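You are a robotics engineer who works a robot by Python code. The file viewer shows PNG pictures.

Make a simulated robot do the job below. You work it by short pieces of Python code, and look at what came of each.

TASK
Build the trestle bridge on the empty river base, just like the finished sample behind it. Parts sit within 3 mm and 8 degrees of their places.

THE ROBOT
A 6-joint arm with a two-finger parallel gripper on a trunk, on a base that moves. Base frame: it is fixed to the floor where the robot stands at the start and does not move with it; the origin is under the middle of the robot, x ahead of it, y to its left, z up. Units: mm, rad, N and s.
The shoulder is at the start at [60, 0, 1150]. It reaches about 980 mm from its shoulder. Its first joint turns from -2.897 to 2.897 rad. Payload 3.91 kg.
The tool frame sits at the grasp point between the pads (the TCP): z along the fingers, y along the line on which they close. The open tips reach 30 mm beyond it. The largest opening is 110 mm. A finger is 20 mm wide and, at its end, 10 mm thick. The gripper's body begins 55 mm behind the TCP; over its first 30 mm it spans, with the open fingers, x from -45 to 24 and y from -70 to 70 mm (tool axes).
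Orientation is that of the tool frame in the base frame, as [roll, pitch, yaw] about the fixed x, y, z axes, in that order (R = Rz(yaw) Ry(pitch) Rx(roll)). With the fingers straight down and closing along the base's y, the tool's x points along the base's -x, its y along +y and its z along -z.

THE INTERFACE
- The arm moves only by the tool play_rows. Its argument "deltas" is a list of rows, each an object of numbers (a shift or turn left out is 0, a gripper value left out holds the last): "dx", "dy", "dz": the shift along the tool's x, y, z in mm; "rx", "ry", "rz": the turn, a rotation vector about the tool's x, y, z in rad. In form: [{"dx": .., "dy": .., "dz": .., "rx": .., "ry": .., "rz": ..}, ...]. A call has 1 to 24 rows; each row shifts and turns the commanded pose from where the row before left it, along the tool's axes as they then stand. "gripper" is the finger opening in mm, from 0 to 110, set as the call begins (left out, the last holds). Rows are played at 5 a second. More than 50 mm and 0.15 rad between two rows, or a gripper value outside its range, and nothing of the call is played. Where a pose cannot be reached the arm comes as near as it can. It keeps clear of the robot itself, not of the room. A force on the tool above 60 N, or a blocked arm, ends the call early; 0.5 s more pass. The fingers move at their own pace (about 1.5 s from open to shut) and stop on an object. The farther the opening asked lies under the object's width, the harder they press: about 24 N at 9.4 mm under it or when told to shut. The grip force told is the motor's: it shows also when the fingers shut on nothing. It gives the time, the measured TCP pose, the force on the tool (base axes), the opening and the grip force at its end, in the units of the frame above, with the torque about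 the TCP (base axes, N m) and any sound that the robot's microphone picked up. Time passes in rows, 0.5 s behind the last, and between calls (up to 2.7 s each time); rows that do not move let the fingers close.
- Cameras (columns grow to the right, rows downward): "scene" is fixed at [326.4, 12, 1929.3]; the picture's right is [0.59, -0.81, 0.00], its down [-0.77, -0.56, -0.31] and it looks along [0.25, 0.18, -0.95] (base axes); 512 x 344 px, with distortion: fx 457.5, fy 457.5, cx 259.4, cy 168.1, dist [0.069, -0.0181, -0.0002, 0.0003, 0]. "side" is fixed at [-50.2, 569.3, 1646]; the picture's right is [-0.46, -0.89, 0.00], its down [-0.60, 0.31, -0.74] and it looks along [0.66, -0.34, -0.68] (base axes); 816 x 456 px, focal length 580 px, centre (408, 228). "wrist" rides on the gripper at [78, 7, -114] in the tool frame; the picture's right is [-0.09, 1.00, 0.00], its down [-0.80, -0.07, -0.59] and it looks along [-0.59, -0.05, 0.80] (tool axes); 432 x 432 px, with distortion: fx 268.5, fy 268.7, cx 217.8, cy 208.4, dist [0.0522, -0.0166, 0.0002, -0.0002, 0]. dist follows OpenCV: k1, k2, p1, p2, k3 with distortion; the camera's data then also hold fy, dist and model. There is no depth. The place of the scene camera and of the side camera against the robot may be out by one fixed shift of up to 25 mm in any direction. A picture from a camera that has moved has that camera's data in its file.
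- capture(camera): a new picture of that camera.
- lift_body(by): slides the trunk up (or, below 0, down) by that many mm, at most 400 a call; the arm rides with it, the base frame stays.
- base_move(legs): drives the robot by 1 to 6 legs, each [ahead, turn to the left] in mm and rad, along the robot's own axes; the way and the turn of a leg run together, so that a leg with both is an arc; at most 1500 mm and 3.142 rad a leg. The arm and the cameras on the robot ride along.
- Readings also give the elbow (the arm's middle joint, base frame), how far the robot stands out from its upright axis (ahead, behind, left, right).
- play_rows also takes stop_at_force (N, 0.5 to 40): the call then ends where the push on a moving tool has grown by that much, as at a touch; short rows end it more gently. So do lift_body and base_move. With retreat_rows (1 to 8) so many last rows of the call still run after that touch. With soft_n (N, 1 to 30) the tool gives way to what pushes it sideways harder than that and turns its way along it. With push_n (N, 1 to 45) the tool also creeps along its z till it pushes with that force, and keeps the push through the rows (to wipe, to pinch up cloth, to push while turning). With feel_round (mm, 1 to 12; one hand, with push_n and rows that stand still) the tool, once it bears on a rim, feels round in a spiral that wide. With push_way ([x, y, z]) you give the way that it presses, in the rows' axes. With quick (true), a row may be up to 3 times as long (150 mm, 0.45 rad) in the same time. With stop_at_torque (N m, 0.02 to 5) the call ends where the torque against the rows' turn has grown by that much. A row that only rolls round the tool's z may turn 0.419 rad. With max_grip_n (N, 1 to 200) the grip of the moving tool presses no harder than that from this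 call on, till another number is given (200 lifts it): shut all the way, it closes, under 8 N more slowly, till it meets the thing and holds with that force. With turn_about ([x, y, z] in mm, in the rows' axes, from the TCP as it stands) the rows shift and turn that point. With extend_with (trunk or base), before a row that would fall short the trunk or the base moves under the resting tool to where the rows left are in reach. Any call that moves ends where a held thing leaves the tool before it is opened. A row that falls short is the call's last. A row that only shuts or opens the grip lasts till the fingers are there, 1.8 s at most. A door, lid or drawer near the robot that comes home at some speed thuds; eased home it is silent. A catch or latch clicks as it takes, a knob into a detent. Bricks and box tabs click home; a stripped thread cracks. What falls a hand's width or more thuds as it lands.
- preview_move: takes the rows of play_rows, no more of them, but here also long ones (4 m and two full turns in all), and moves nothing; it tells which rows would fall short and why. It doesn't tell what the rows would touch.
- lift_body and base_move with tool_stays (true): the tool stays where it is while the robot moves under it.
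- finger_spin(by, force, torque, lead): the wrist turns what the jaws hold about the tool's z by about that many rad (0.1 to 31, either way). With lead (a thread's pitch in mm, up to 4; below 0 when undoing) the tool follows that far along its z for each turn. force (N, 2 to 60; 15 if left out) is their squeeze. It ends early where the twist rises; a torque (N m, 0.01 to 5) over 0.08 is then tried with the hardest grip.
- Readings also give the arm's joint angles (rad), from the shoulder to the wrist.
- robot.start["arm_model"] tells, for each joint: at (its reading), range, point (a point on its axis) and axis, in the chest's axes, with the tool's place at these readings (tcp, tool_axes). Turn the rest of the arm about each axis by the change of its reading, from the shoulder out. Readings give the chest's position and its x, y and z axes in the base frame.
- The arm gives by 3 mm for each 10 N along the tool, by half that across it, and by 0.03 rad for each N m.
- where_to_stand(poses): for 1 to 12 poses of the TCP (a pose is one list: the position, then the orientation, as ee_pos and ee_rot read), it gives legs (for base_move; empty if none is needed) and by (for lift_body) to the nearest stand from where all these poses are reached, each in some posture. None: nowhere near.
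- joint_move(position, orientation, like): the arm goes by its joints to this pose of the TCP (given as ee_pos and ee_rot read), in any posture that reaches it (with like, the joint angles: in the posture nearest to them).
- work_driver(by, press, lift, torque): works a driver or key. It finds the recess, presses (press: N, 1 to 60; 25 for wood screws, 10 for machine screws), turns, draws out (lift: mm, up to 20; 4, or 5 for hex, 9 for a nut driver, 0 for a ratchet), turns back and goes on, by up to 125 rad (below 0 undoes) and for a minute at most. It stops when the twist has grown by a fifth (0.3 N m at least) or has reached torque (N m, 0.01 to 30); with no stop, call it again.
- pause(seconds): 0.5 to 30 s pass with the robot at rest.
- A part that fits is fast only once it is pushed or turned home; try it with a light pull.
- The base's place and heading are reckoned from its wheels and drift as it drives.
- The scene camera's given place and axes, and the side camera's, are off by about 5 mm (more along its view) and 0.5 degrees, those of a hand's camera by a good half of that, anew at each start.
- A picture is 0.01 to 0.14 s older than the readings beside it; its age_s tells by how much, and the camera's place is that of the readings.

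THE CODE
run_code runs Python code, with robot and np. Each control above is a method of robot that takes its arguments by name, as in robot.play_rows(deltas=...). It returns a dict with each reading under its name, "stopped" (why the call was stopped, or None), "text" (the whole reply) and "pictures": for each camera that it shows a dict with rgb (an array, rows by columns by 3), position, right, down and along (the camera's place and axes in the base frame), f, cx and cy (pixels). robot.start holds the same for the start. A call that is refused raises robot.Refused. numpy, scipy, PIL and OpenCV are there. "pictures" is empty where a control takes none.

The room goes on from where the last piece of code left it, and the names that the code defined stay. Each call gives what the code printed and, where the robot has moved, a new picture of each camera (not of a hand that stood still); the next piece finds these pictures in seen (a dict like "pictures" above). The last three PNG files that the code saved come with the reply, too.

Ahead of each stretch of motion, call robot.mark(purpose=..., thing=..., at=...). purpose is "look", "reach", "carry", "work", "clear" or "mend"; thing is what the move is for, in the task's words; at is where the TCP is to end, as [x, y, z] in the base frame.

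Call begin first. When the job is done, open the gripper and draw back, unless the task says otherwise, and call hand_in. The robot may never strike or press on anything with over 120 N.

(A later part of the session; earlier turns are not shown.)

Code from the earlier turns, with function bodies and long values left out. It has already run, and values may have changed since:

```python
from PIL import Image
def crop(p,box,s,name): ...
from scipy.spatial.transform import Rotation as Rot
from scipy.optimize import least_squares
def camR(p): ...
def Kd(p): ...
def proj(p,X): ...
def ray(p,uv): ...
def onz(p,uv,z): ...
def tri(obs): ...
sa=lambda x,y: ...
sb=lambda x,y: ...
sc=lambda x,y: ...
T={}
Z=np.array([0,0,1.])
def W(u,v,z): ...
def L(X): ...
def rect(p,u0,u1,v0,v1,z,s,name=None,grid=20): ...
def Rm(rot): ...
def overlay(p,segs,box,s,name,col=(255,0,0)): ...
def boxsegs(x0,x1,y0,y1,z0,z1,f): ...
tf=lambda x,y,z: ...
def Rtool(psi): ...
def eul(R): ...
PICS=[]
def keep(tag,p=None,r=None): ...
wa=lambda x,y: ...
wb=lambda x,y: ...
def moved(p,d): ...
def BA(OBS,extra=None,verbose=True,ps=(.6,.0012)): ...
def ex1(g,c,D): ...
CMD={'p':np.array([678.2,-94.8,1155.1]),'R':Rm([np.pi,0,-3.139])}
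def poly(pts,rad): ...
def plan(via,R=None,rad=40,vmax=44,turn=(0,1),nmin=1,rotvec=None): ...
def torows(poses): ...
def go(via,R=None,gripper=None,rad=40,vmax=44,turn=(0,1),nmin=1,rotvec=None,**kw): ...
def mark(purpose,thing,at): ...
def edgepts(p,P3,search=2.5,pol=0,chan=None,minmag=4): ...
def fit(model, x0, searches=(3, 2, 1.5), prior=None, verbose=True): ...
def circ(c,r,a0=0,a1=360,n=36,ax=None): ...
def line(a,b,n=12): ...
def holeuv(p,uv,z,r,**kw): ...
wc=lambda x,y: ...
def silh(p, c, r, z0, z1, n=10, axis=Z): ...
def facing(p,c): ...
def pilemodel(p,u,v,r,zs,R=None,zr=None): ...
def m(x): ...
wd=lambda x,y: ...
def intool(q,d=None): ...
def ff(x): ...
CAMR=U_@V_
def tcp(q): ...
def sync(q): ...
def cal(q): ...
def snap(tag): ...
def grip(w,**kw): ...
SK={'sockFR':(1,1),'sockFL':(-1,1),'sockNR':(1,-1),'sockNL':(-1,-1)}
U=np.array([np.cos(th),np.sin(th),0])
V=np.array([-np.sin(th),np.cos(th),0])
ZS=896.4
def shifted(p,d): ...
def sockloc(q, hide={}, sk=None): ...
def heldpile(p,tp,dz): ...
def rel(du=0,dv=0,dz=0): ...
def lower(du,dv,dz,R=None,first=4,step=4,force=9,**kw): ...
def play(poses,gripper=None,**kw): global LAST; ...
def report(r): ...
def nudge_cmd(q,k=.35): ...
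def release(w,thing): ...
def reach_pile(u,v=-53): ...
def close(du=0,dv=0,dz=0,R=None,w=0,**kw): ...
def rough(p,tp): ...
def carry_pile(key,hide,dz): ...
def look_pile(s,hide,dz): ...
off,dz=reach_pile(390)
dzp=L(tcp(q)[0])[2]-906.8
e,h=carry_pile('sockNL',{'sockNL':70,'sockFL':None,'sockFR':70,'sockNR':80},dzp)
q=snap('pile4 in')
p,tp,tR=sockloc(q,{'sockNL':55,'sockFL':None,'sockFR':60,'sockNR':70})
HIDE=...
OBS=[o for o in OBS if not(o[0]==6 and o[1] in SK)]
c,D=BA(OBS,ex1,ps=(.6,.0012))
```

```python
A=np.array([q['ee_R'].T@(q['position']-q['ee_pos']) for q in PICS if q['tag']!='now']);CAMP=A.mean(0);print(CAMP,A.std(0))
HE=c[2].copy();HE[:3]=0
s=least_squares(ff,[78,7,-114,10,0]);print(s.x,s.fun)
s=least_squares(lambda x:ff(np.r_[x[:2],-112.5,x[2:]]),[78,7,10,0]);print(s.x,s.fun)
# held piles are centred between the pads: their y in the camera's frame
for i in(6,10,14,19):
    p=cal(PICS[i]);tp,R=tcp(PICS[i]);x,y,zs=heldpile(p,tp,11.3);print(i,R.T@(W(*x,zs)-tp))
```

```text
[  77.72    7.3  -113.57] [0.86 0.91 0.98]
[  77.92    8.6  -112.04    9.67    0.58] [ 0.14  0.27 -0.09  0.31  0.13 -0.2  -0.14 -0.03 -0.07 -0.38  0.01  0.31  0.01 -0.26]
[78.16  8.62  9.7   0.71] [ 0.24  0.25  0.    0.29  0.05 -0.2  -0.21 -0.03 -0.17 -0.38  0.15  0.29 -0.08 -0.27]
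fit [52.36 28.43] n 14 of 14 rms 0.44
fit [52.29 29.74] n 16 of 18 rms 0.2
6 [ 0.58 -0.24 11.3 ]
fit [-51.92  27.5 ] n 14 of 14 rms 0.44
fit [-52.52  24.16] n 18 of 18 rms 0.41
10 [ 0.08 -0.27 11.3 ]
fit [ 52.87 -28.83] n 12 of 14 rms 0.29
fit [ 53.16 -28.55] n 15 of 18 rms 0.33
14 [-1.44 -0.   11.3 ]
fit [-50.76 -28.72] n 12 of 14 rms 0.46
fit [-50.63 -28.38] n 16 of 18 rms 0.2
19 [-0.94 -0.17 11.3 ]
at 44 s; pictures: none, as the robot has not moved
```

```python
DT=np.array([.3,1.5,0]);TC=np.array([78.0,8.8,-112.5])
def tcp(q):
    R=camR(q).T@CAMR;return q['position']+R@DT-R@TC,R
def exh(g,c,D):return ex1(g,c,D)+list((c[2,:3]-CAMR@DT)/.1)+[(np.linalg.norm(g('sockFR')-g('sockFL'))-104)/.08,(np.linalg.norm(g('sockNR')-g('sockNL'))-104)/.08,(np.linalg.norm(g('cap1a')-g('cap1b'))-60)/.08,(np.linalg.norm(g('railN_L')-g('railN_R'))-240)/.2]
c,D=BA(OBS,exh,ps=(.6,.0008),verbose=False);print(c[:3]*[1,1,1,1000,1000,1000])
HE=c[2].copy()
CMD['p']=CMD['p']+CMD['R']@np.array([.1,1.4,0])
O=np.mean([T[k] for k in SK],0)*[1,1,0];print(O)
d=T['sockFR']+T['sockNR']-T['sockFL']-T['sockNL'];th=np.arctan2(d[1],d[0]);print(np.degrees(th))
U=np.array([np.cos(th),np.sin(th),0]);V=np.array([-np.sin(th),np.cos(th),0])
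ZS=np.mean([T[k][2] for k in SK]);print(ZS,L(CMD['p']))
for k in T:print(k,L(T[k]))
SC,SD=D['scene'],D['side']
def pose2(u,v,a):
    a=np.radians(a);ex=np.cos(a)*U+np.sin(a)*V;ey=np.cross(Z,ex);return lambda x,y,z:W(u,v,0)+x*ex+y*ey+z*Z
def m(x):
    f=pose2(x[0],x[1],x[2]);M=[];zt=882.2
    for i in(8,12):
        p=D[i];M+=[(p,circ(f(s*30,0,zt),4.25)) for s in(1,-1)]+[(p,line(f(-55,x[3],zt),f(55,x[3],zt),30)),(p,line(f(-55,-x[3],zt),f(55,-x[3],zt),30)),(p,line(f(-55,-x[3],zt-x[5]),f(55,-x[3],zt-x[5]),30),dict(chan=[1,1,1]))]+[(p,line(f(s*x[4],-7,zt),f(s*x[4],7,zt),6)) for s in(1,-1)]
    return M
a=(L(T['cap1a'])+L(T['cap1b']))/2
overlay(D[8],[k[1] for k in m([a[0],a[1],0,9,62,16]) if k[0] is D[8]],(50,70,330,180),6,'a.png')
```

```text
[[ -6.29 -14.5   20.78   7.96   9.09   6.15]
 [-14.01   3.53   7.    -1.01   2.04   2.12]
 [  1.46  -0.34  -0.25   2.36  -0.72  -0.78]]
[593.56 223.73   0.  ]
-51.9349225575685
896.1058313546582 [-52.61 -30.1  930.8 ]
sockFL [-51.99  29.99 895.98]
sockFR [ 52.01  29.95 896.05]
sockNL [-52.   -29.99 896.24]
sockNR [ 51.98 -29.95 896.16]
boardFL [-428.06  260.01  868.51]
boardFR [429.29 259.85 867.24]
boardNR [428.29 -98.05 868.52]
tableNR [ 498.48 -107.94  859.22]
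railF_L [  6.39 249.34 892.53]
railF_M [125.64 249.58 885.35]
railF_R [245.85 249.47 878.38]
railN_M [ -9.06  96.42 876.62]
railN_R [111.05  96.53 876.56]
pl1a [-267.     39.56  884.67]
pl1b [-272.83  -52.2   884.65]
pl2a [-350.7   135.8   882.92]
pl2b [-259.83  121.83  885.03]
pl3a [-29.53 180.82 876.88]
pl3b [ 54.68 144.81 876.81]
pl4a [126.15 175.46 876.87]
pl4b [216.25 196.12 876.7 ]
pl5a [274.78 207.24 876.82]
pl5b [284.42 115.75 876.88]
cap1a [274.04 -81.53 881.72]
cap1b [334.02 -81.55 881.87]
pile4top [388.88 -53.4  917.47]
pile3top [339.15 -53.02 917.37]
pile2top [289.62 -53.   917.44]
postFR [371.09  72.03 921.93]
postNR [371.93  11.13 921.88]
postFM [309.27  72.99 921.82]
postNM [309.5   10.8  921.82]
strF1 [-358.68  219.57  908.87]
strF3 [-239.05  221.77  908.5 ]
strF5 [-120.01  222.62  912.55]
smpRailL [ 101.11  320.28 1005.91]
smpRailR [ 340.14  319.01 1007.2 ]
smpH2 [160.53 319.76 953.57]
smpH4 [280.09 319.2  953.7 ]
abL_NL [-181.62  -66.61  960.47]
abL_FL [-181.44   67.93  960.75]
abR_NL [152.25 -67.91 960.96]
abR_FR [181.33  67.29 960.89]
abR_NR [182.52 -67.58 960.17]
cap2a [340.72  19.04 881.84]
cap2b [342.89  78.42 881.81]
pile1top [239.8  -52.73 917.4 ]
baseNR [180.67 -69.72 859.18]
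cap1cL [242.85 -75.69 887.17]
railN_L [-128.95   95.73  877.7 ]
at 44 s; pictures: a.png
```

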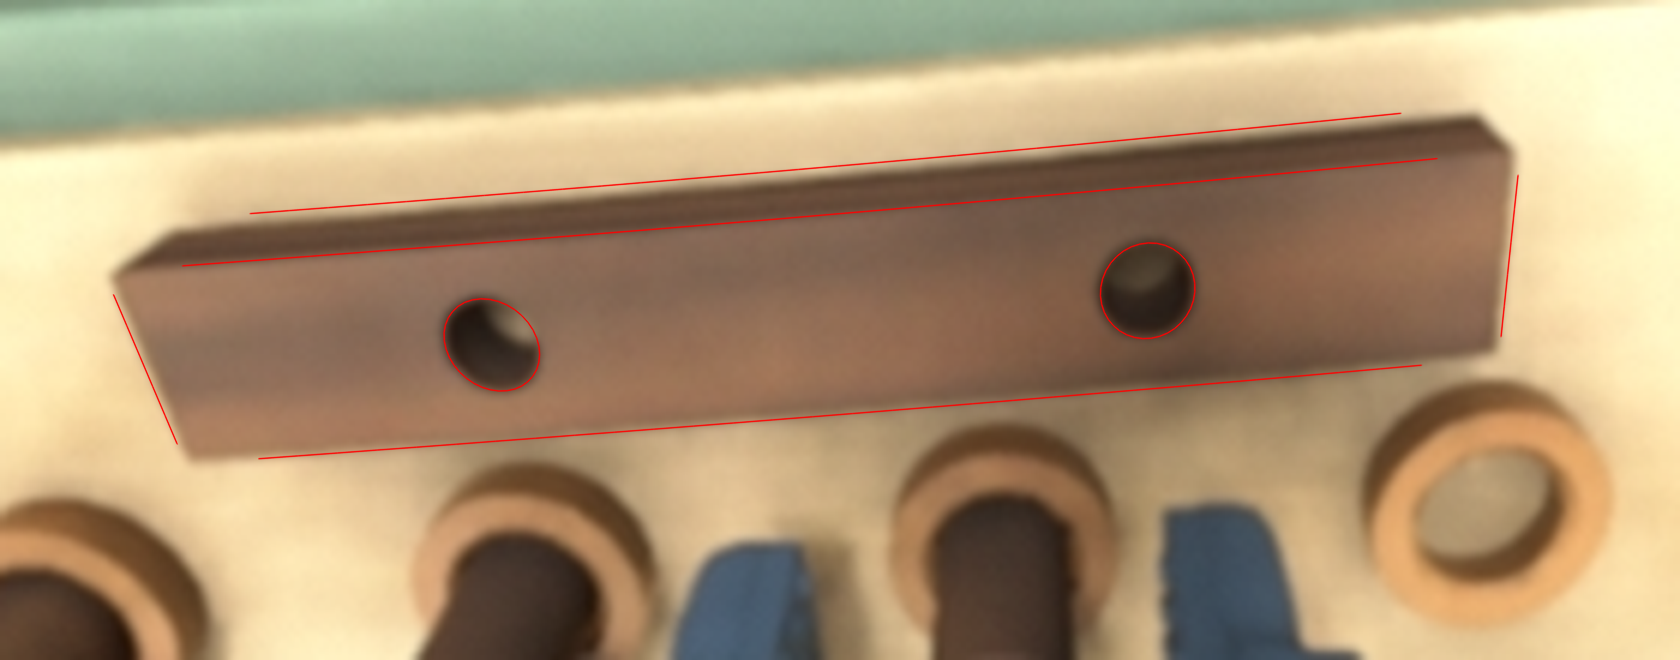

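```python
def m(x):
    f=pose2(x[0],x[1],x[2]);M=[];zt=881.8
    for i in(8,12,2):
        p=D[i];lo=-55;hi=55 if i!=2 else 25
        M+=[(p,circ(f(s*30,0,zt),4.25)) for s in(1,-1)]+[(p,line(f(lo,x[3],zt),f(hi,x[3],zt),30)),(p,line(f(lo,-x[3],zt),f(hi,-x[3],zt),30)),(p,line(f(lo,-x[3],zt-x[5]),f(hi,-x[3],zt-x[5]),30),dict(chan=[1,1,1]))]+[(p,line(f(s*x[4],-7,zt),f(s*x[4],7,zt),6)) for s in(1,-1)]
    return M
x=fit(m,[a[0],a[1],0,9,61.5,12.5],searches=(1.5,1.2));CAP1=x
# holders: rim top and foot, over several views
def m(x):
    M=[]
    for i,us in((17,(240,290,340)),(12,(240,290)),(8,(240,))):
        p=D[i]
        for u in us:
            cc=W(u+x[0],-53+x[1],x[2]);f=facing(p,cc)
            M+=[(p,circ(cc,x[3],f+100,f+260,14)),(p,circ(cc,x[3],f-50,f+50,10)),(p,circ(W(u+x[0],-53+x[1],x[4]),x[3],f-50,f+50,10),dict(chan=[1,1,1]))]
    return M
x=fit(m,[-.3,0,875,11.8,868.5],searches=(1.8,1.2))
overlay(D[17],[k[1] for k in m(x) if k[0] is D[17]],(150,70,432,200),6,'a.png')
rect(D[2],180,380,-100,60,881.8,6,'b.png',20);
```

```text
fit [304.05 -81.45   0.06   8.95  61.82  12.79] n 508 of 522 rms 0.2
fit [ -0.45  -0.14 877.06  11.99 869.04] n 169 of 204 rms 0.16
at 44 s; pictures: a.png, b.png
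```

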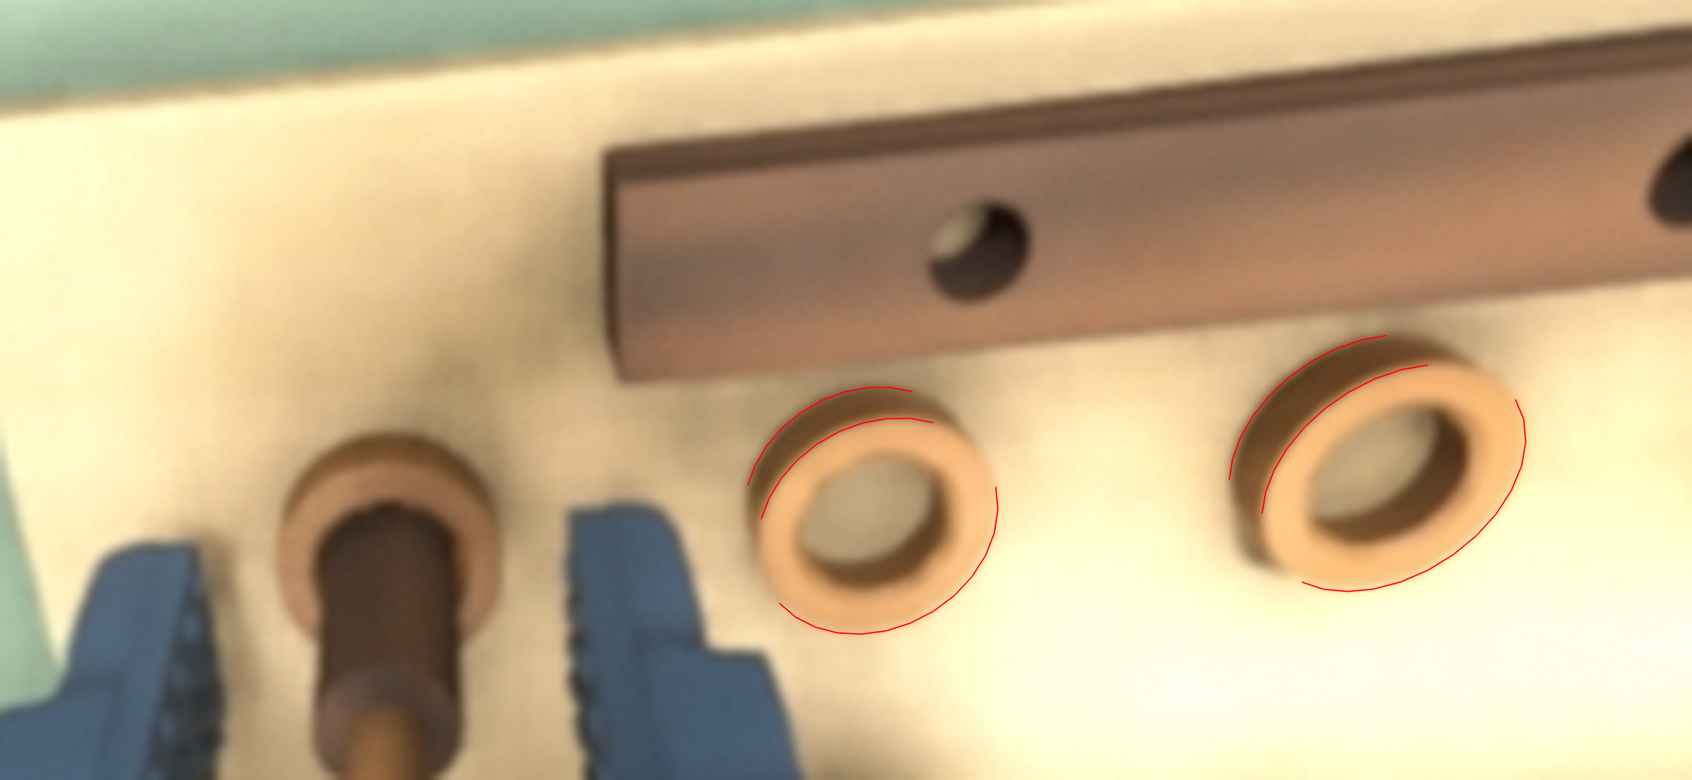

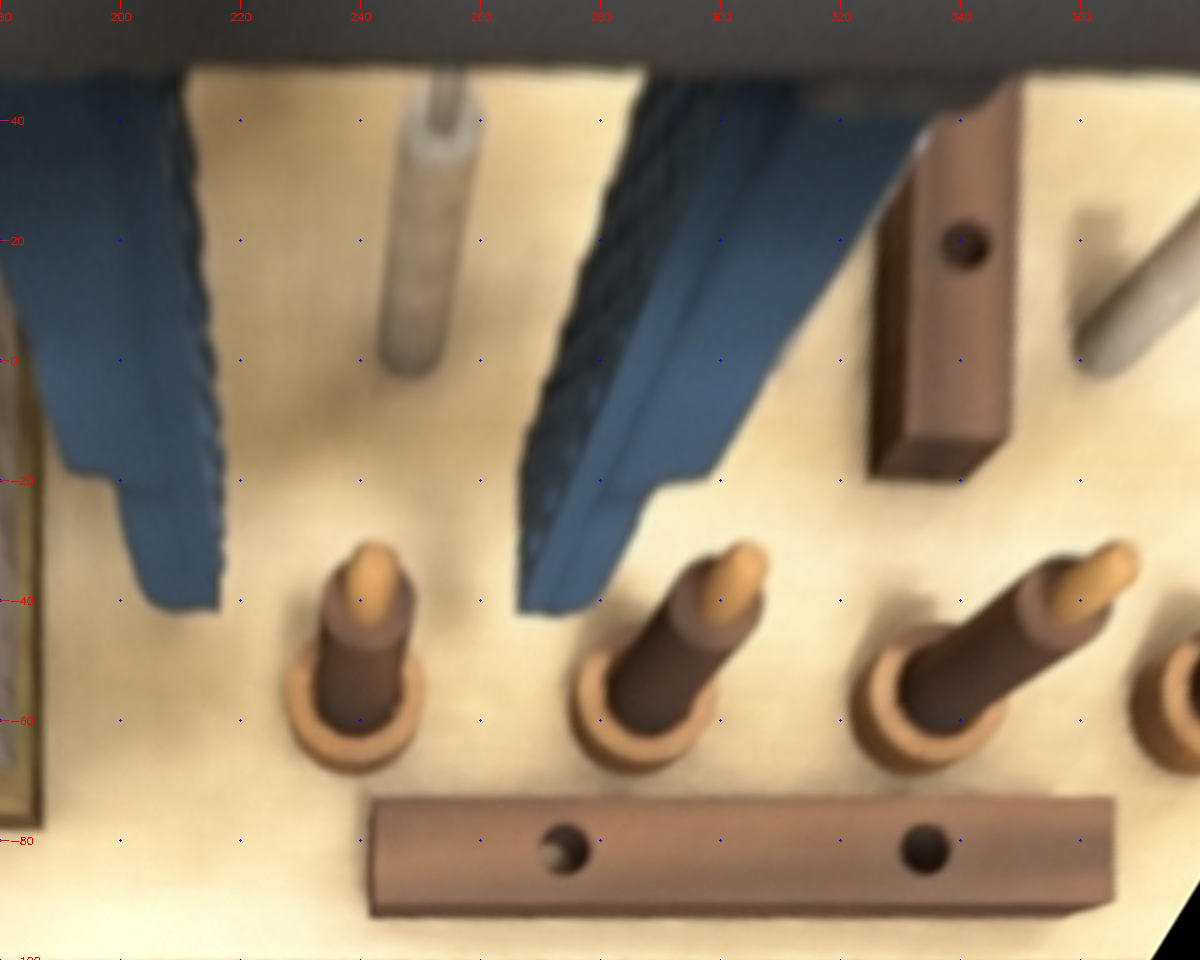

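```python
ZB=869.0
def sockloc(q,hide={},verbose=True):
    p0=cal(q);edgepts(p0,circ(W(0,0,ZS),5))
    def cam(x):
        r=shifted(p0,x[:3]);M=camR(p0)@Rot.from_rotvec(x[3]*U*1e-3+x[4]*V*1e-3+x[5]*Z*1e-3).as_matrix().T;r['right'],r['down'],r['along']=M;return r
    def m(x):
        p=cam(x);M=[]
        for k,(a,b) in SK.items():
            if k in hide and hide[k] is None:continue
            cc=W(52*a,30*b,ZS);f=facing(p,cc);h=hide.get(k,180)
            M.append((p,circ(cc,12.6,*(h if isinstance(h,tuple) else (f-h,f+h))),dict(chan=[1,0,0],minmag=10)))
        return M
    x=fit(m,np.zeros(6),searches=(4,2,1.5),prior=lambda x:np.r_[x[:3]/.7,x[3:]/1.]*.25,verbose=verbose)
    p=cam(x);return (p,)+tcpof(p)
def tcpof(p):
    R=(Rot.from_rotvec(-HE[3:]).as_matrix()@camR(p)).T@CAMR;return p['position']-R@TC,R
def psi(R):return np.degrees(np.arctan2(R[:,0]@V,R[:,0]@U))%360
release(28,'pile')
a=L(CMD['p']);c2=(L(T['cap2a'])+L(T['cap2b']))/2
mark('reach','cap beam',W(341.7,45,901))
go([W(a[0],a[1],1015),W(341.7,45,1015),W(341.7,45,905)],Rtool(267.9),rad=[45,50])
q=snap('cap2 at');p=cal(q)
def capmodel(p,f,zt,holes=(1,-1),xs=((-58,-22),),end=(-1,)):
    M=[(p,circ(f(s*30,0,zt),4.25)) for s in holes]
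    for lo,hi in xs:M+=[(p,line(f(lo,s*8.95,zt),f(hi,s*8.95,zt),14)) for s in(1,-1)]
    return M+[(p,line(f(s*61.8,-7,zt),f(s*61.8,7,zt),8)) for s in end]
x=fit(lambda x:capmodel(p,pose2(*x),881.8,holes=(-1,)),[c2[0],c2[1],87.9],searches=(4,2,1.2))
print(L(tcp(q)[0]),psi(tcp(q)[1]))
overlay(p,[k[1] for k in capmodel(p,pose2(*x),881.8)],(100,30,330,250),5,'a.png')
```

```text
t 45.0 ee [-53.32 -29.06 929.6 ] err [-0.72  1.04 -1.2 ] mrad [-1.    0.6  -3.93] F [-0.61 -0.29 -0.2 ] M [ 0.07  0.01 -0.02] open 28.5 0.0 trunk 35.0 ['mean force: [0.2, 0.11, 0.18]']
t 48.7 ee [342.32  44.56 902.  ] err [ 0.62 -0.44 -3.  ] mrad [-2.94  1.71 -5.12] F [ 0.02 -0.14 -0.7 ] M [-0.02  0.04 -0.02] open 28.5 0.0 trunk 35.0 []
pic 21 cap2 at tcp [344.07  44.75 903.81] err [ 2.37 -0.25 -1.19] mrad [-2.03  3.   -6.12]
fit [343.15  49.67  87.7 ] n 68 of 72 rms 0.28
[344.07  44.75 903.81] 267.5497597175341
at 49 s; pictures: scene, wrist, side, a.png
```

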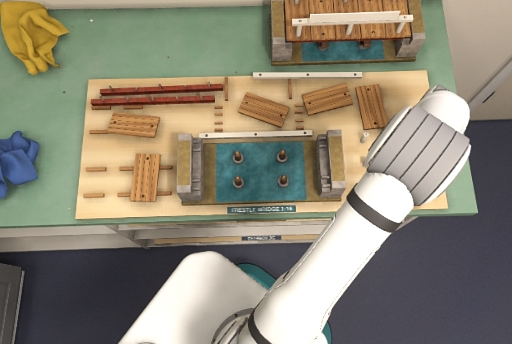

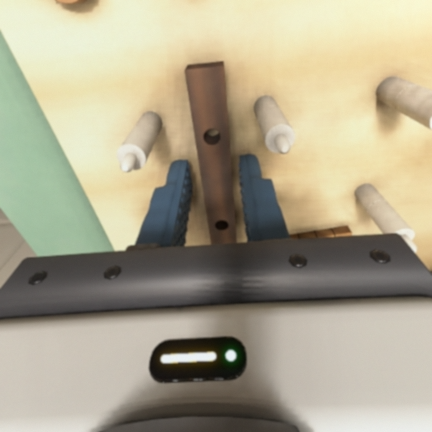

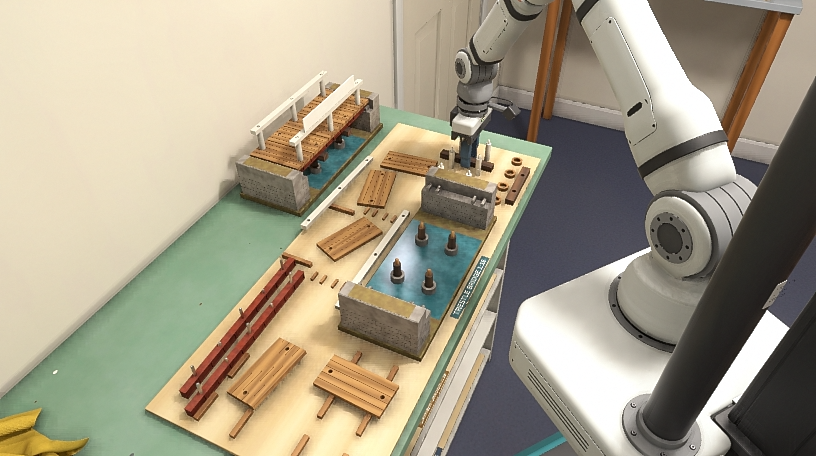

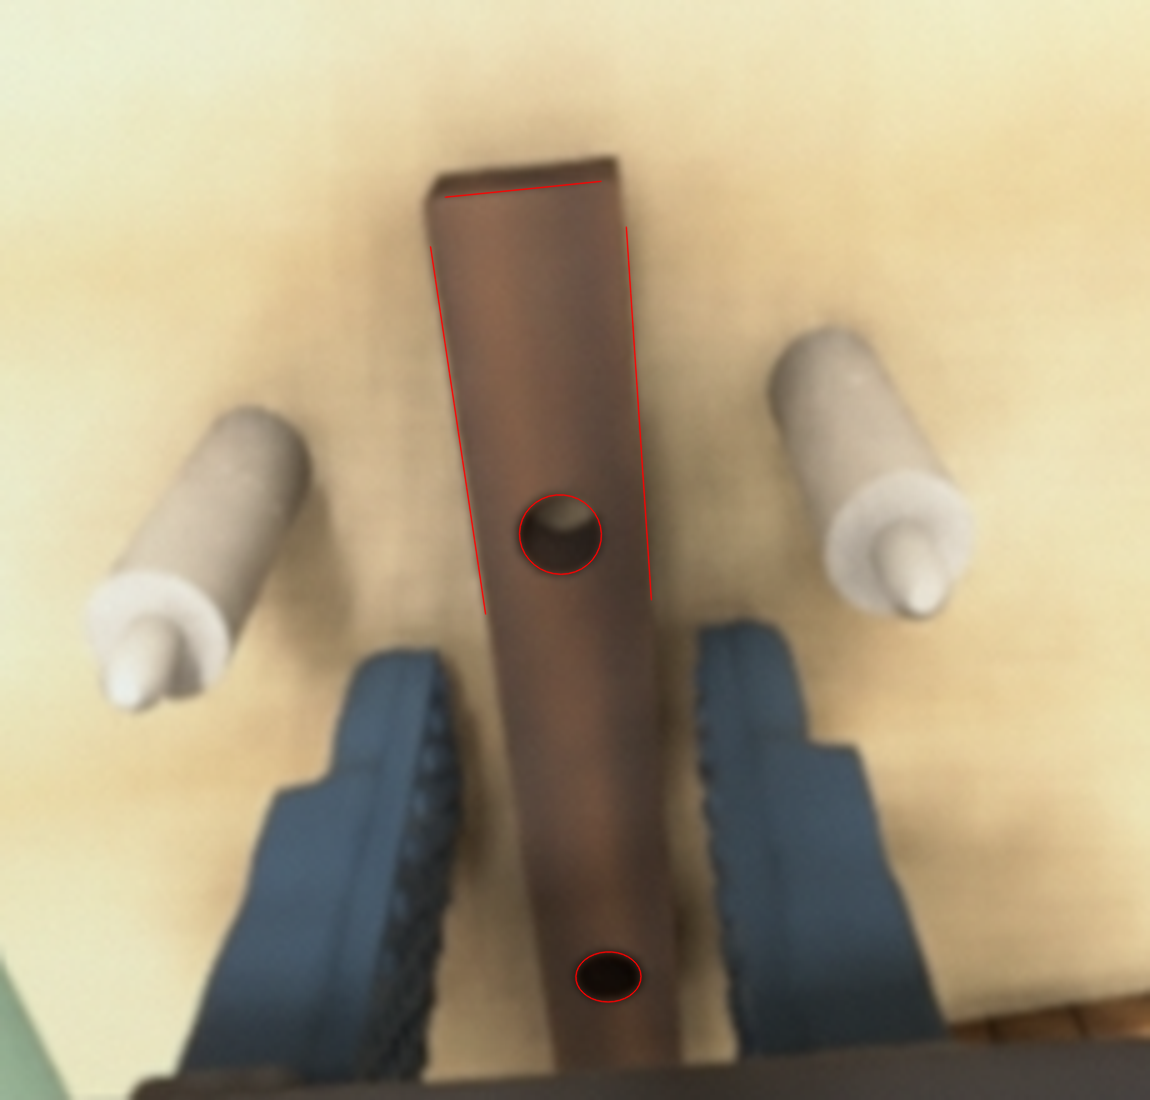

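```python
def pose6(x):
    # u,v,z,yaw(deg),roll about own x (deg),pitch about own y (deg)
    B=np.c_[U,V,Z]@Rot.from_euler('xyz',[x[4],x[5],x[3]],degrees=True).as_matrix();o=W(x[0],x[1],x[2])
    f=lambda a,b,c_:o+B@np.array([a,b,c_]);f.B=B;f.o=o;return f
def fc(f,a,b,c_,r,a0=0,a1=360,n=28):return circ(f(a,b,c_),r,a0,a1,n,ax=(f.B[:,0],f.B[:,1]))
def partfit(model,x0,sig=(5,5,.6,5,.4,.4),searches=(4,2,1.2)):
    x0=np.array(x0,float);return fit(lambda x:model(pose6(x)),x0,searches=searches,prior=lambda x:.3*(x-x0)/np.array(sig))
def cap6(p,xs=((-58,-25),),end=(-1,),holes=(1,-1)):
    def m(f):
        M=[(p,fc(f,s*30,0,0,4.25)) for s in holes]
        for lo,hi in xs:M+=[(p,line(f(lo,s*8.95,0),f(hi,s*8.95,0),14)) for s in(1,-1)]
        return M+[(p,line(f(s*61.8,-7,0),f(s*61.8,7,0),8)) for s in end]
    return m
def inhand(x,tp,tR):f=pose6(x);return tR.T@(f.o-tp),tR.T@f.B
def tox(o,B):
    e=Rot.from_matrix(np.c_[U,V,Z].T@B).as_euler('xyz',degrees=True);return np.r_[L(o),e[2],e[0],e[1]]
def predict(H,tp,tR):return tox(tp+tR@H[0],tR@H[1])
def handfor(H,x):
    f=pose6(x);R=f.B@H[1].T;return f.o-R@H[0],R
CMD['p']=rel(.8,0,-.5)
close(-1.2,0,-2.2)
q=snap('cap2 held');p=cal(q);tp,tR=tcp(q)
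x=partfit(cap6(p),[342.5,49.3,881.8,87.7,0,0]);H=inhand(x,tp,tR);print(H[0],Rot.from_matrix(H[1]).as_euler('xyz',degrees=True))
P_,R_=handfor(H,[-52,0,932.3+17,90,0,0]);a=L(CMD['p']);b=L(P_);print(b,psi(R_))
mark('carry','cap beam',P_-17*Z)
go([W(a[0],a[1],1028),W(b[0],b[1],1028),P_],Rtool(psi(R_)),rad=[55,45],turn=(.25,.8))
q=snap('cap2 over');crop(q,(0,0,432,250),3.5,'a.png')
```

```text
t 49.1 ee [342.3   43.56 901.1 ] err [ 1.   -1.44 -1.2 ] mrad [-2.94  1.71 -5.12] F [ 0.04  0.22 -0.6 ] M [0.   0.02 0.  ] open 17.6 19.0 trunk 35.0 []
pic 22 cap2 held tcp [341.59  44.2  903.26] err [ 0.29 -0.8   0.96] mrad [-4.07  2.54 -3.27]
fit [341.61  48.79 883.04  87.84   0.06   0.45] n 96 of 92 rms 0.26
[-4.67  0.11 20.2 ] [179.92  -0.21 179.88]
[-51.87  -4.74 969.48] 269.876782125785
t 52.5 ee [-52.52  -5.81 969.4 ] err [-0.65 -1.07 -0.08] mrad [ 1.01  2.59 -4.62] F [-0.23  0.68 -0.1 ] M [ 0.02 -0.   -0.03] open 17.3 23.8 trunk 35.0 []
pic 23 cap2 over tcp [-53.27  -5.23 970.27] err [-1.4  -0.48  0.78] mrad [ 1.16  2.79 -2.89]
at 52 s; pictures: scene, wrist, side, a.png
```

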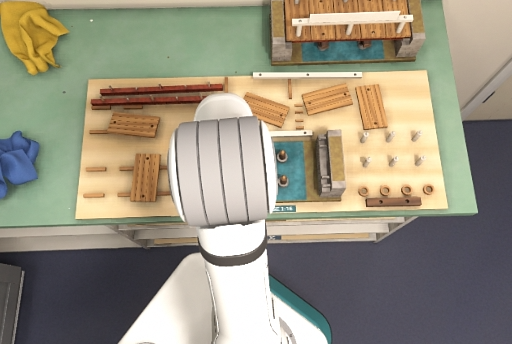

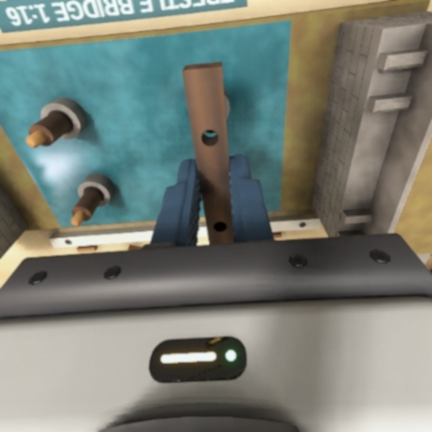

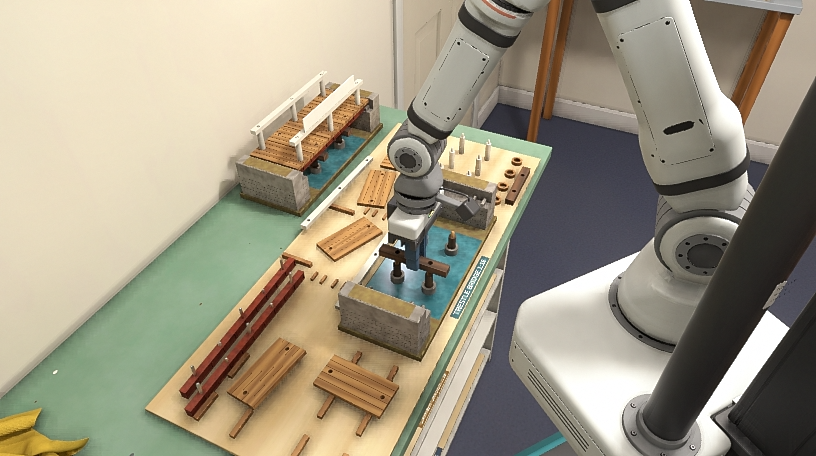

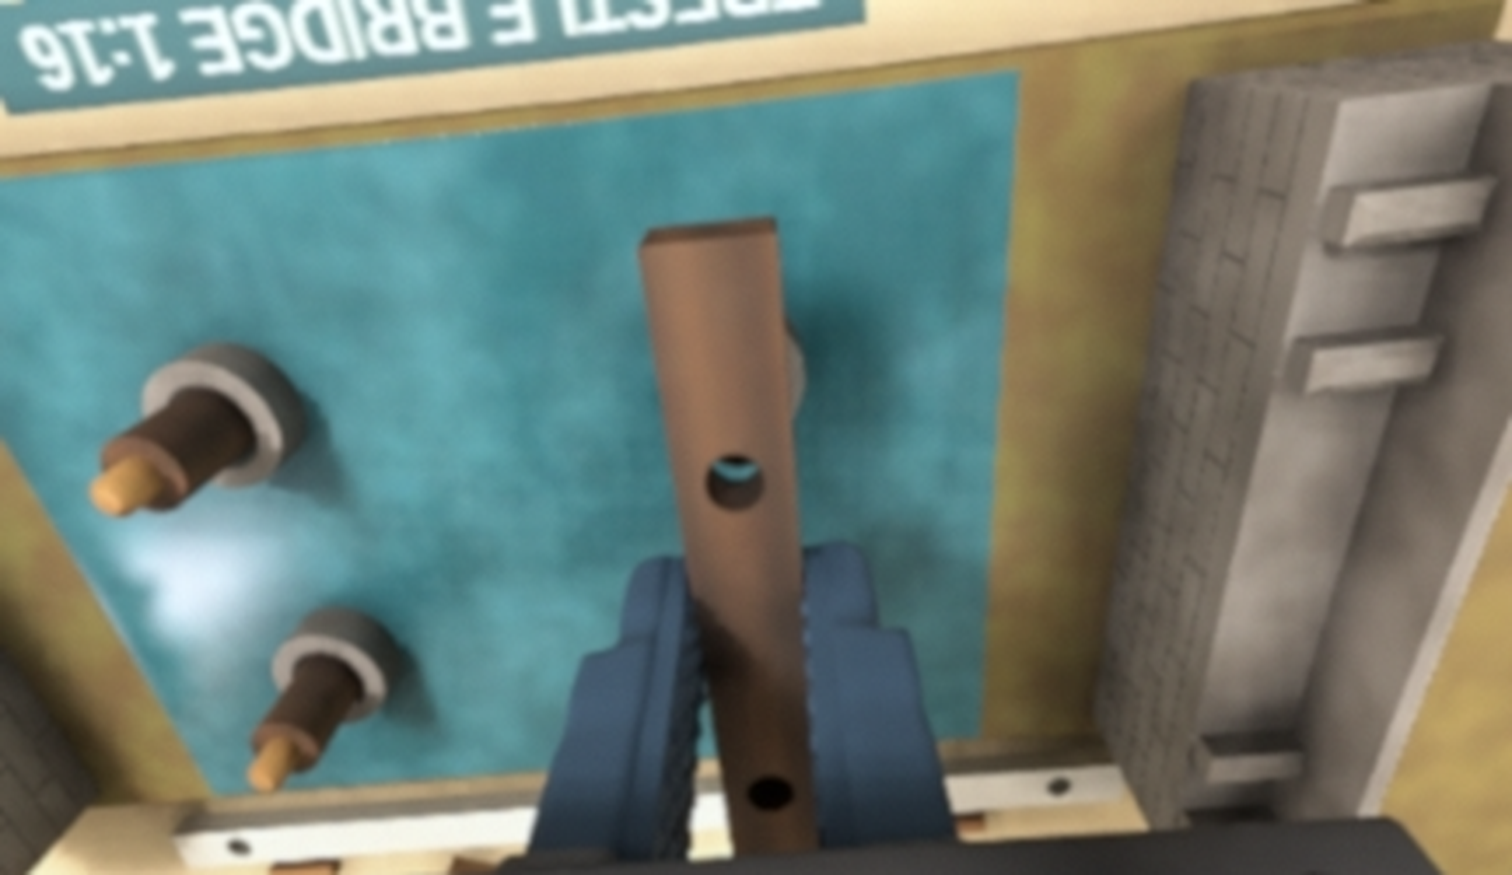

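```python
HIDE[20]={'sockNL':55,'sockFL':None,'sockFR':60,'sockNR':70};HIDE[16]={'sockNR':55,'sockFR':None,'sockFL':60}
LOC={i:sockloc(PICS[i],h)[0] for i,h in HIDE.items()}
ims=[rect(LOC[19],-190,-90,-80,20,932.3,6,None,10),rect(LOC[10],-190,-90,-20,80,932.3,6,None,10),rect(LOC[14],90,190,-80,20,932.3,6,None,10)]
Image.fromarray(np.concatenate(ims,1)).save('a.png')
ims=[rect(LOC[19],-190,-90,-80,20,940,6,None,10),rect(LOC[10],-190,-90,-20,80,940,6,None,10),rect(LOC[14],90,190,-80,20,940,6,None,10)]
Image.fromarray(np.concatenate(ims,1)).save('b.png')
ims=[rect(LOC[19],-190,10,-100,40,882,4,None,10),rect(LOC[14],-10,190,-100,40,882,4,None,10)]
Image.fromarray(np.concatenate(ims,1)).save('c.png')
```

```text
fit [-0.15 -0.93  0.42  2.53  0.28  0.79] n 143 of 144 rms 0.12
fit [ 0.63  0.27  0.18  1.16  0.67 -0.8 ] n 139 of 144 rms 0.16
fit [-0.17  0.27 -0.35  1.67  0.97  0.05] n 124 of 144 rms 0.2
fit [-0.39 -0.58 -0.75  1.41  0.16  0.18] n 114 of 108 rms 0.12
fit [-0.62 -1.05  0.12  2.13  0.15 -0.61] n 111 of 108 rms 0.14
fit [ 0.05 -0.02  0.02  5.85 -0.59 -0.08] n 125 of 144 rms 0.19
fit [-0.16 -0.61  0.31  2.64 -0.17 -0.28] n 110 of 108 rms 0.18
fit [ 1.17 -1.23  0.79  3.02 -0.53  1.3 ] n 95 of 108 rms 0.15
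at 52 s; pictures: a.png, b.png, c.png
```

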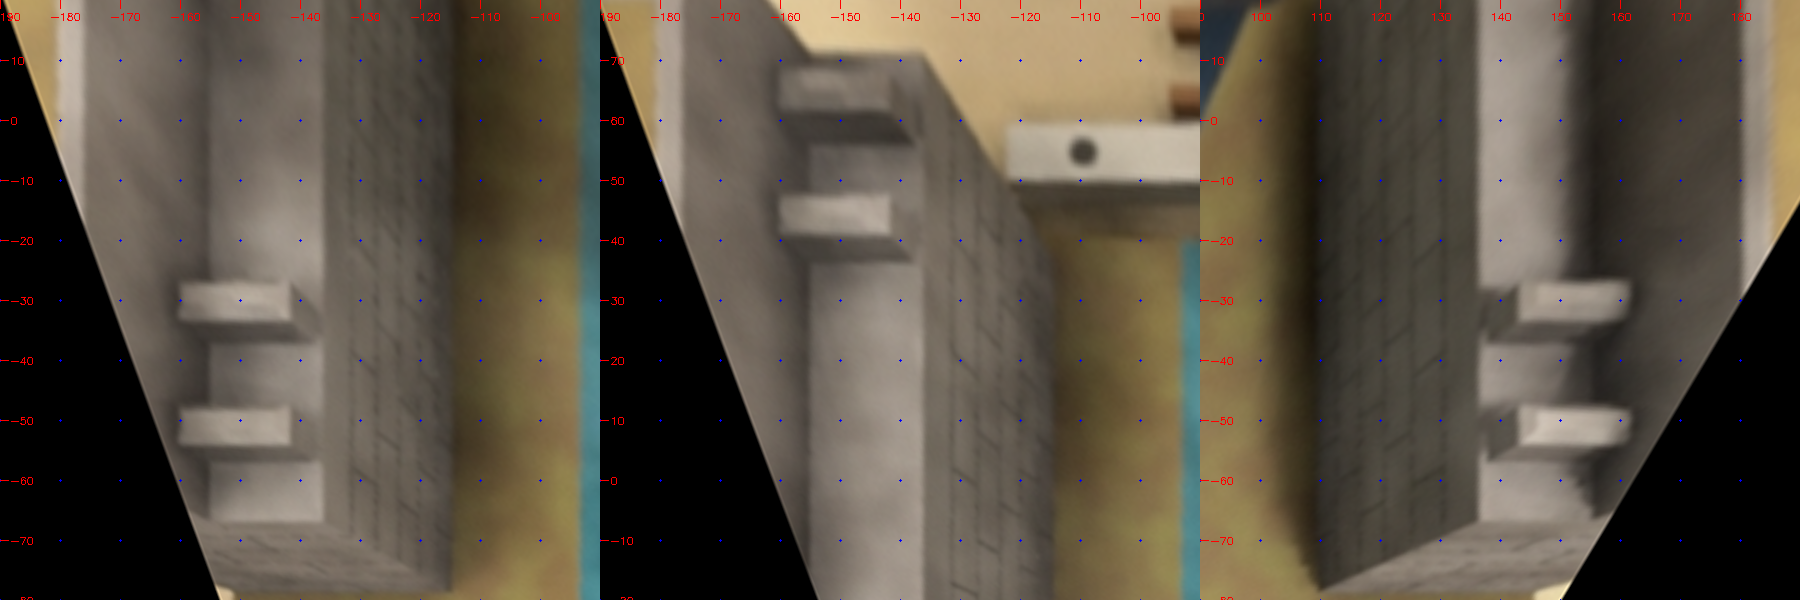

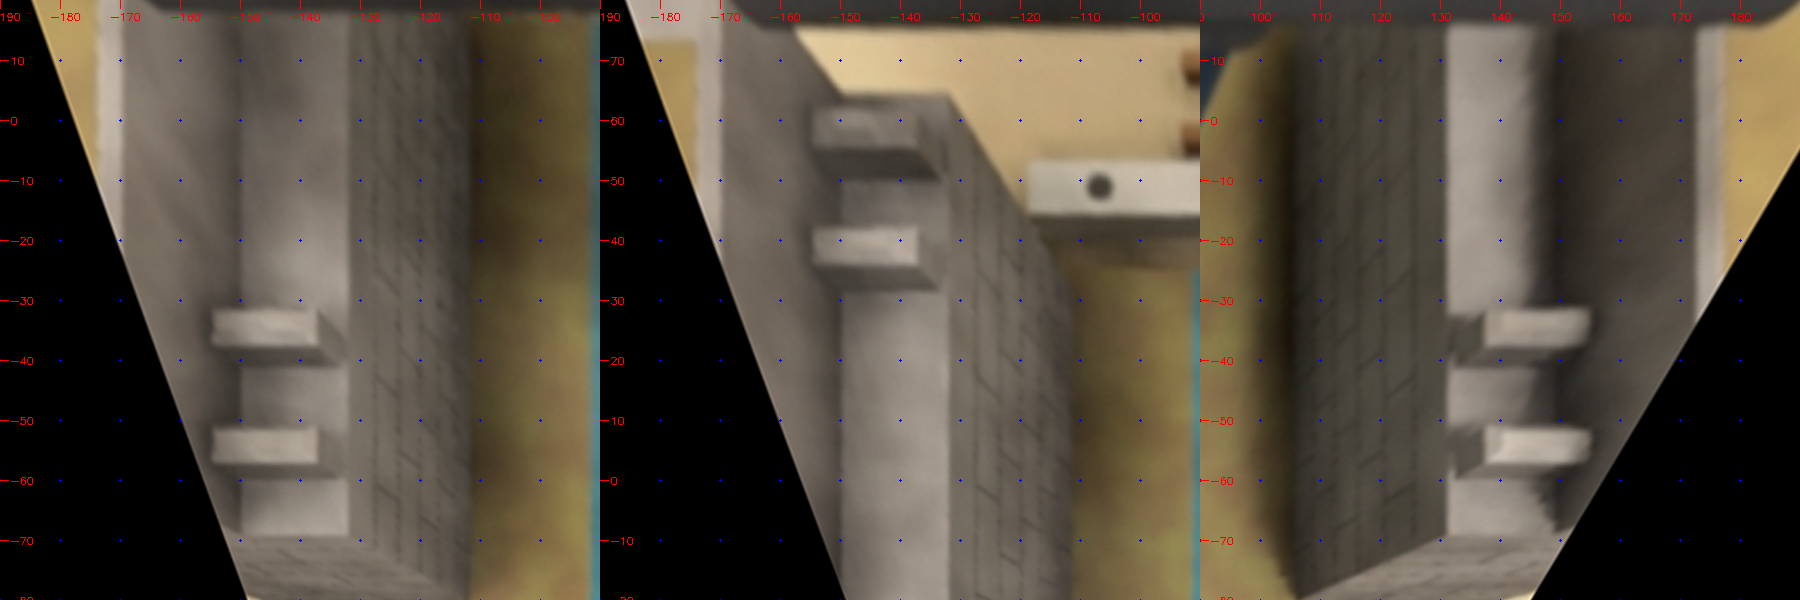

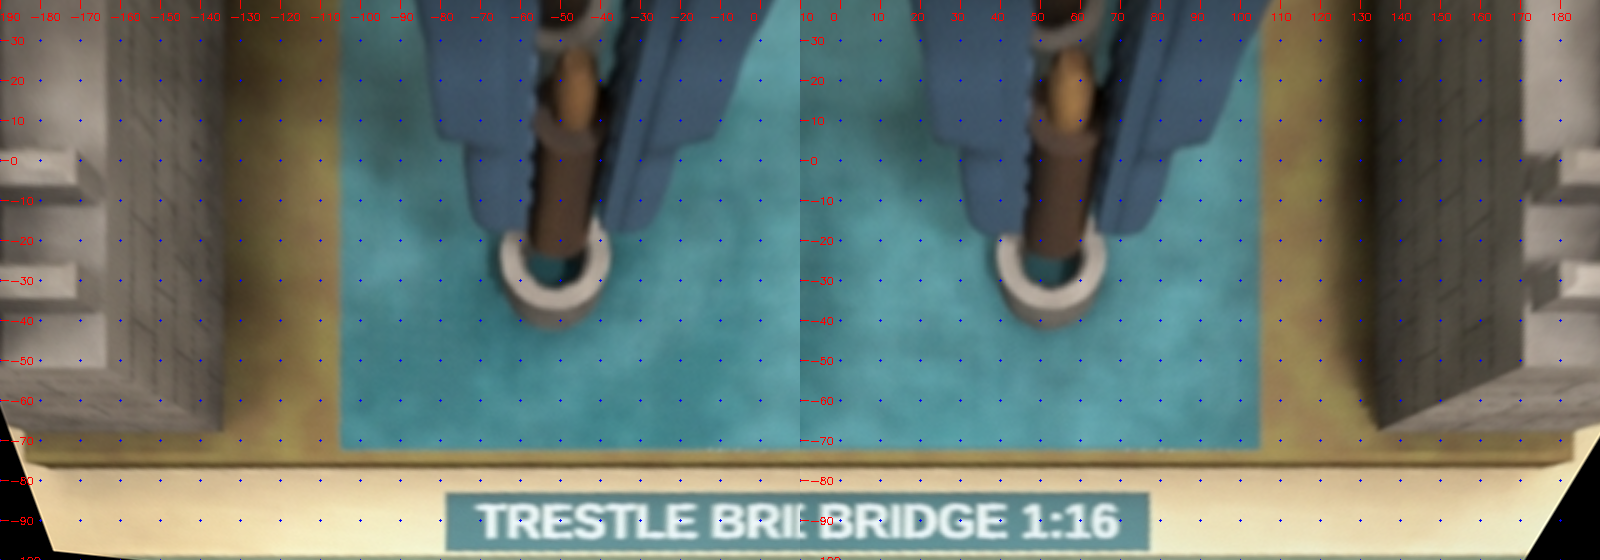

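```python
def vis(p,P3):
    uv=proj(p,P3);m=(uv[:,0]>4)&(uv[:,0]<428)&(uv[:,1]>4)&(uv[:,1]<244-.047*uv[:,0]+2);return m
def basemodel(x,pics):
    uw,zb,vw,ua,zl,va=x[:6];M=[]
    for i,p in pics.items():
        cu,cv,_=L(p['position'])
        for s in(1,-1):
            M+=[(p,line(W(s*uw,-68,zb),W(s*uw,68,zb),30),dict(chan=[1,0,-1],minmag=12)),(p,line(W(s*ua,-25,zl),W(s*ua,25,zl),14),dict(chan=[.33,.33,.33],minmag=6)),(p,line(W(s*ua,-66,zl),W(s*ua,-60,zl),4),dict(chan=[.33,.33,.33],minmag=6))]
            M+=[(p,line(W(s*(ua+2),-va,zl),W(s*(ua+14),-va,zl),6),dict(chan=[.33,.33,.33],minmag=5)),(p,line(W(s*(ua+2),va,zl),W(s*(ua+14),va,zl),6),dict(chan=[1,0,0],minmag=14))]
        M+=[(p,line(W(-100,-vw,zb),W(100,-vw,zb),30),dict(chan=[1,0,-1],minmag=12))]
    return M
def masked(model,x0,block=None):
    ms=[]
    for m_ in model(x0):
        k=vis(m_[0],m_[1])&(((m_[1]-m_[0]['position'])@m_[0]['along'])>20)
        if block is not None:k&=~block(proj(m_[0],m_[1]))
        ms.append(k)
    return lambda x:[(m_[0],m_[1][k])+tuple(m_[2:]) for m_,k in zip(model(x),ms) if k.sum()>2]
fing=lambda uv:(uv[:,1]>148)&(abs(uv[:,0]-213)<38+(uv[:,1]-148)*.3)
x0=[105,882,72,134,936,68]
mm=masked(lambda x:basemodel(x,LOC),x0,fing)
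BM=fit(mm,x0,searches=(3,2,1.5))
overlay(LOC[19],[k[1] for k in mm(BM) if k[0] is LOC[19]],(0,0,432,250),3.5,'a.png');overlay(LOC[10],[k[1] for k in mm(BM) if k[0] is LOC[10]],(0,0,432,250),3.5,'b.png')
# pile shoulders and pegs
def pm(x):
    M=[]
    for i,k in((10,'sockFR'),(11,'sockFR'),(19,'sockNR'),(20,'sockNR'),(14,'sockFL')):
        a,b=SK[k];j=['sockFR','sockNR','sockFL'].index(k);M+=pilemodel(LOC[i],x[1+2*j],x[2+2*j],6.95,x[0])
    return M
x=fit(masked(pm,[919.3,52,30,52,-30,-52,30]),[919.3,52,30,52,-30,-52,30],prior=lambda x:(x[1:]-[52,30,52,-30,-52,30])*.6)
```

```text
fit [105.08 882.13  72.47 134.13 935.96  67.98] n 467 of 473 rms 0.19
fit [920.12  53.17  31.18  53.33 -29.56 -52.85  31.71] n 200 of 202 rms 0.31
at 52 s; pictures: a.png, b.png
```

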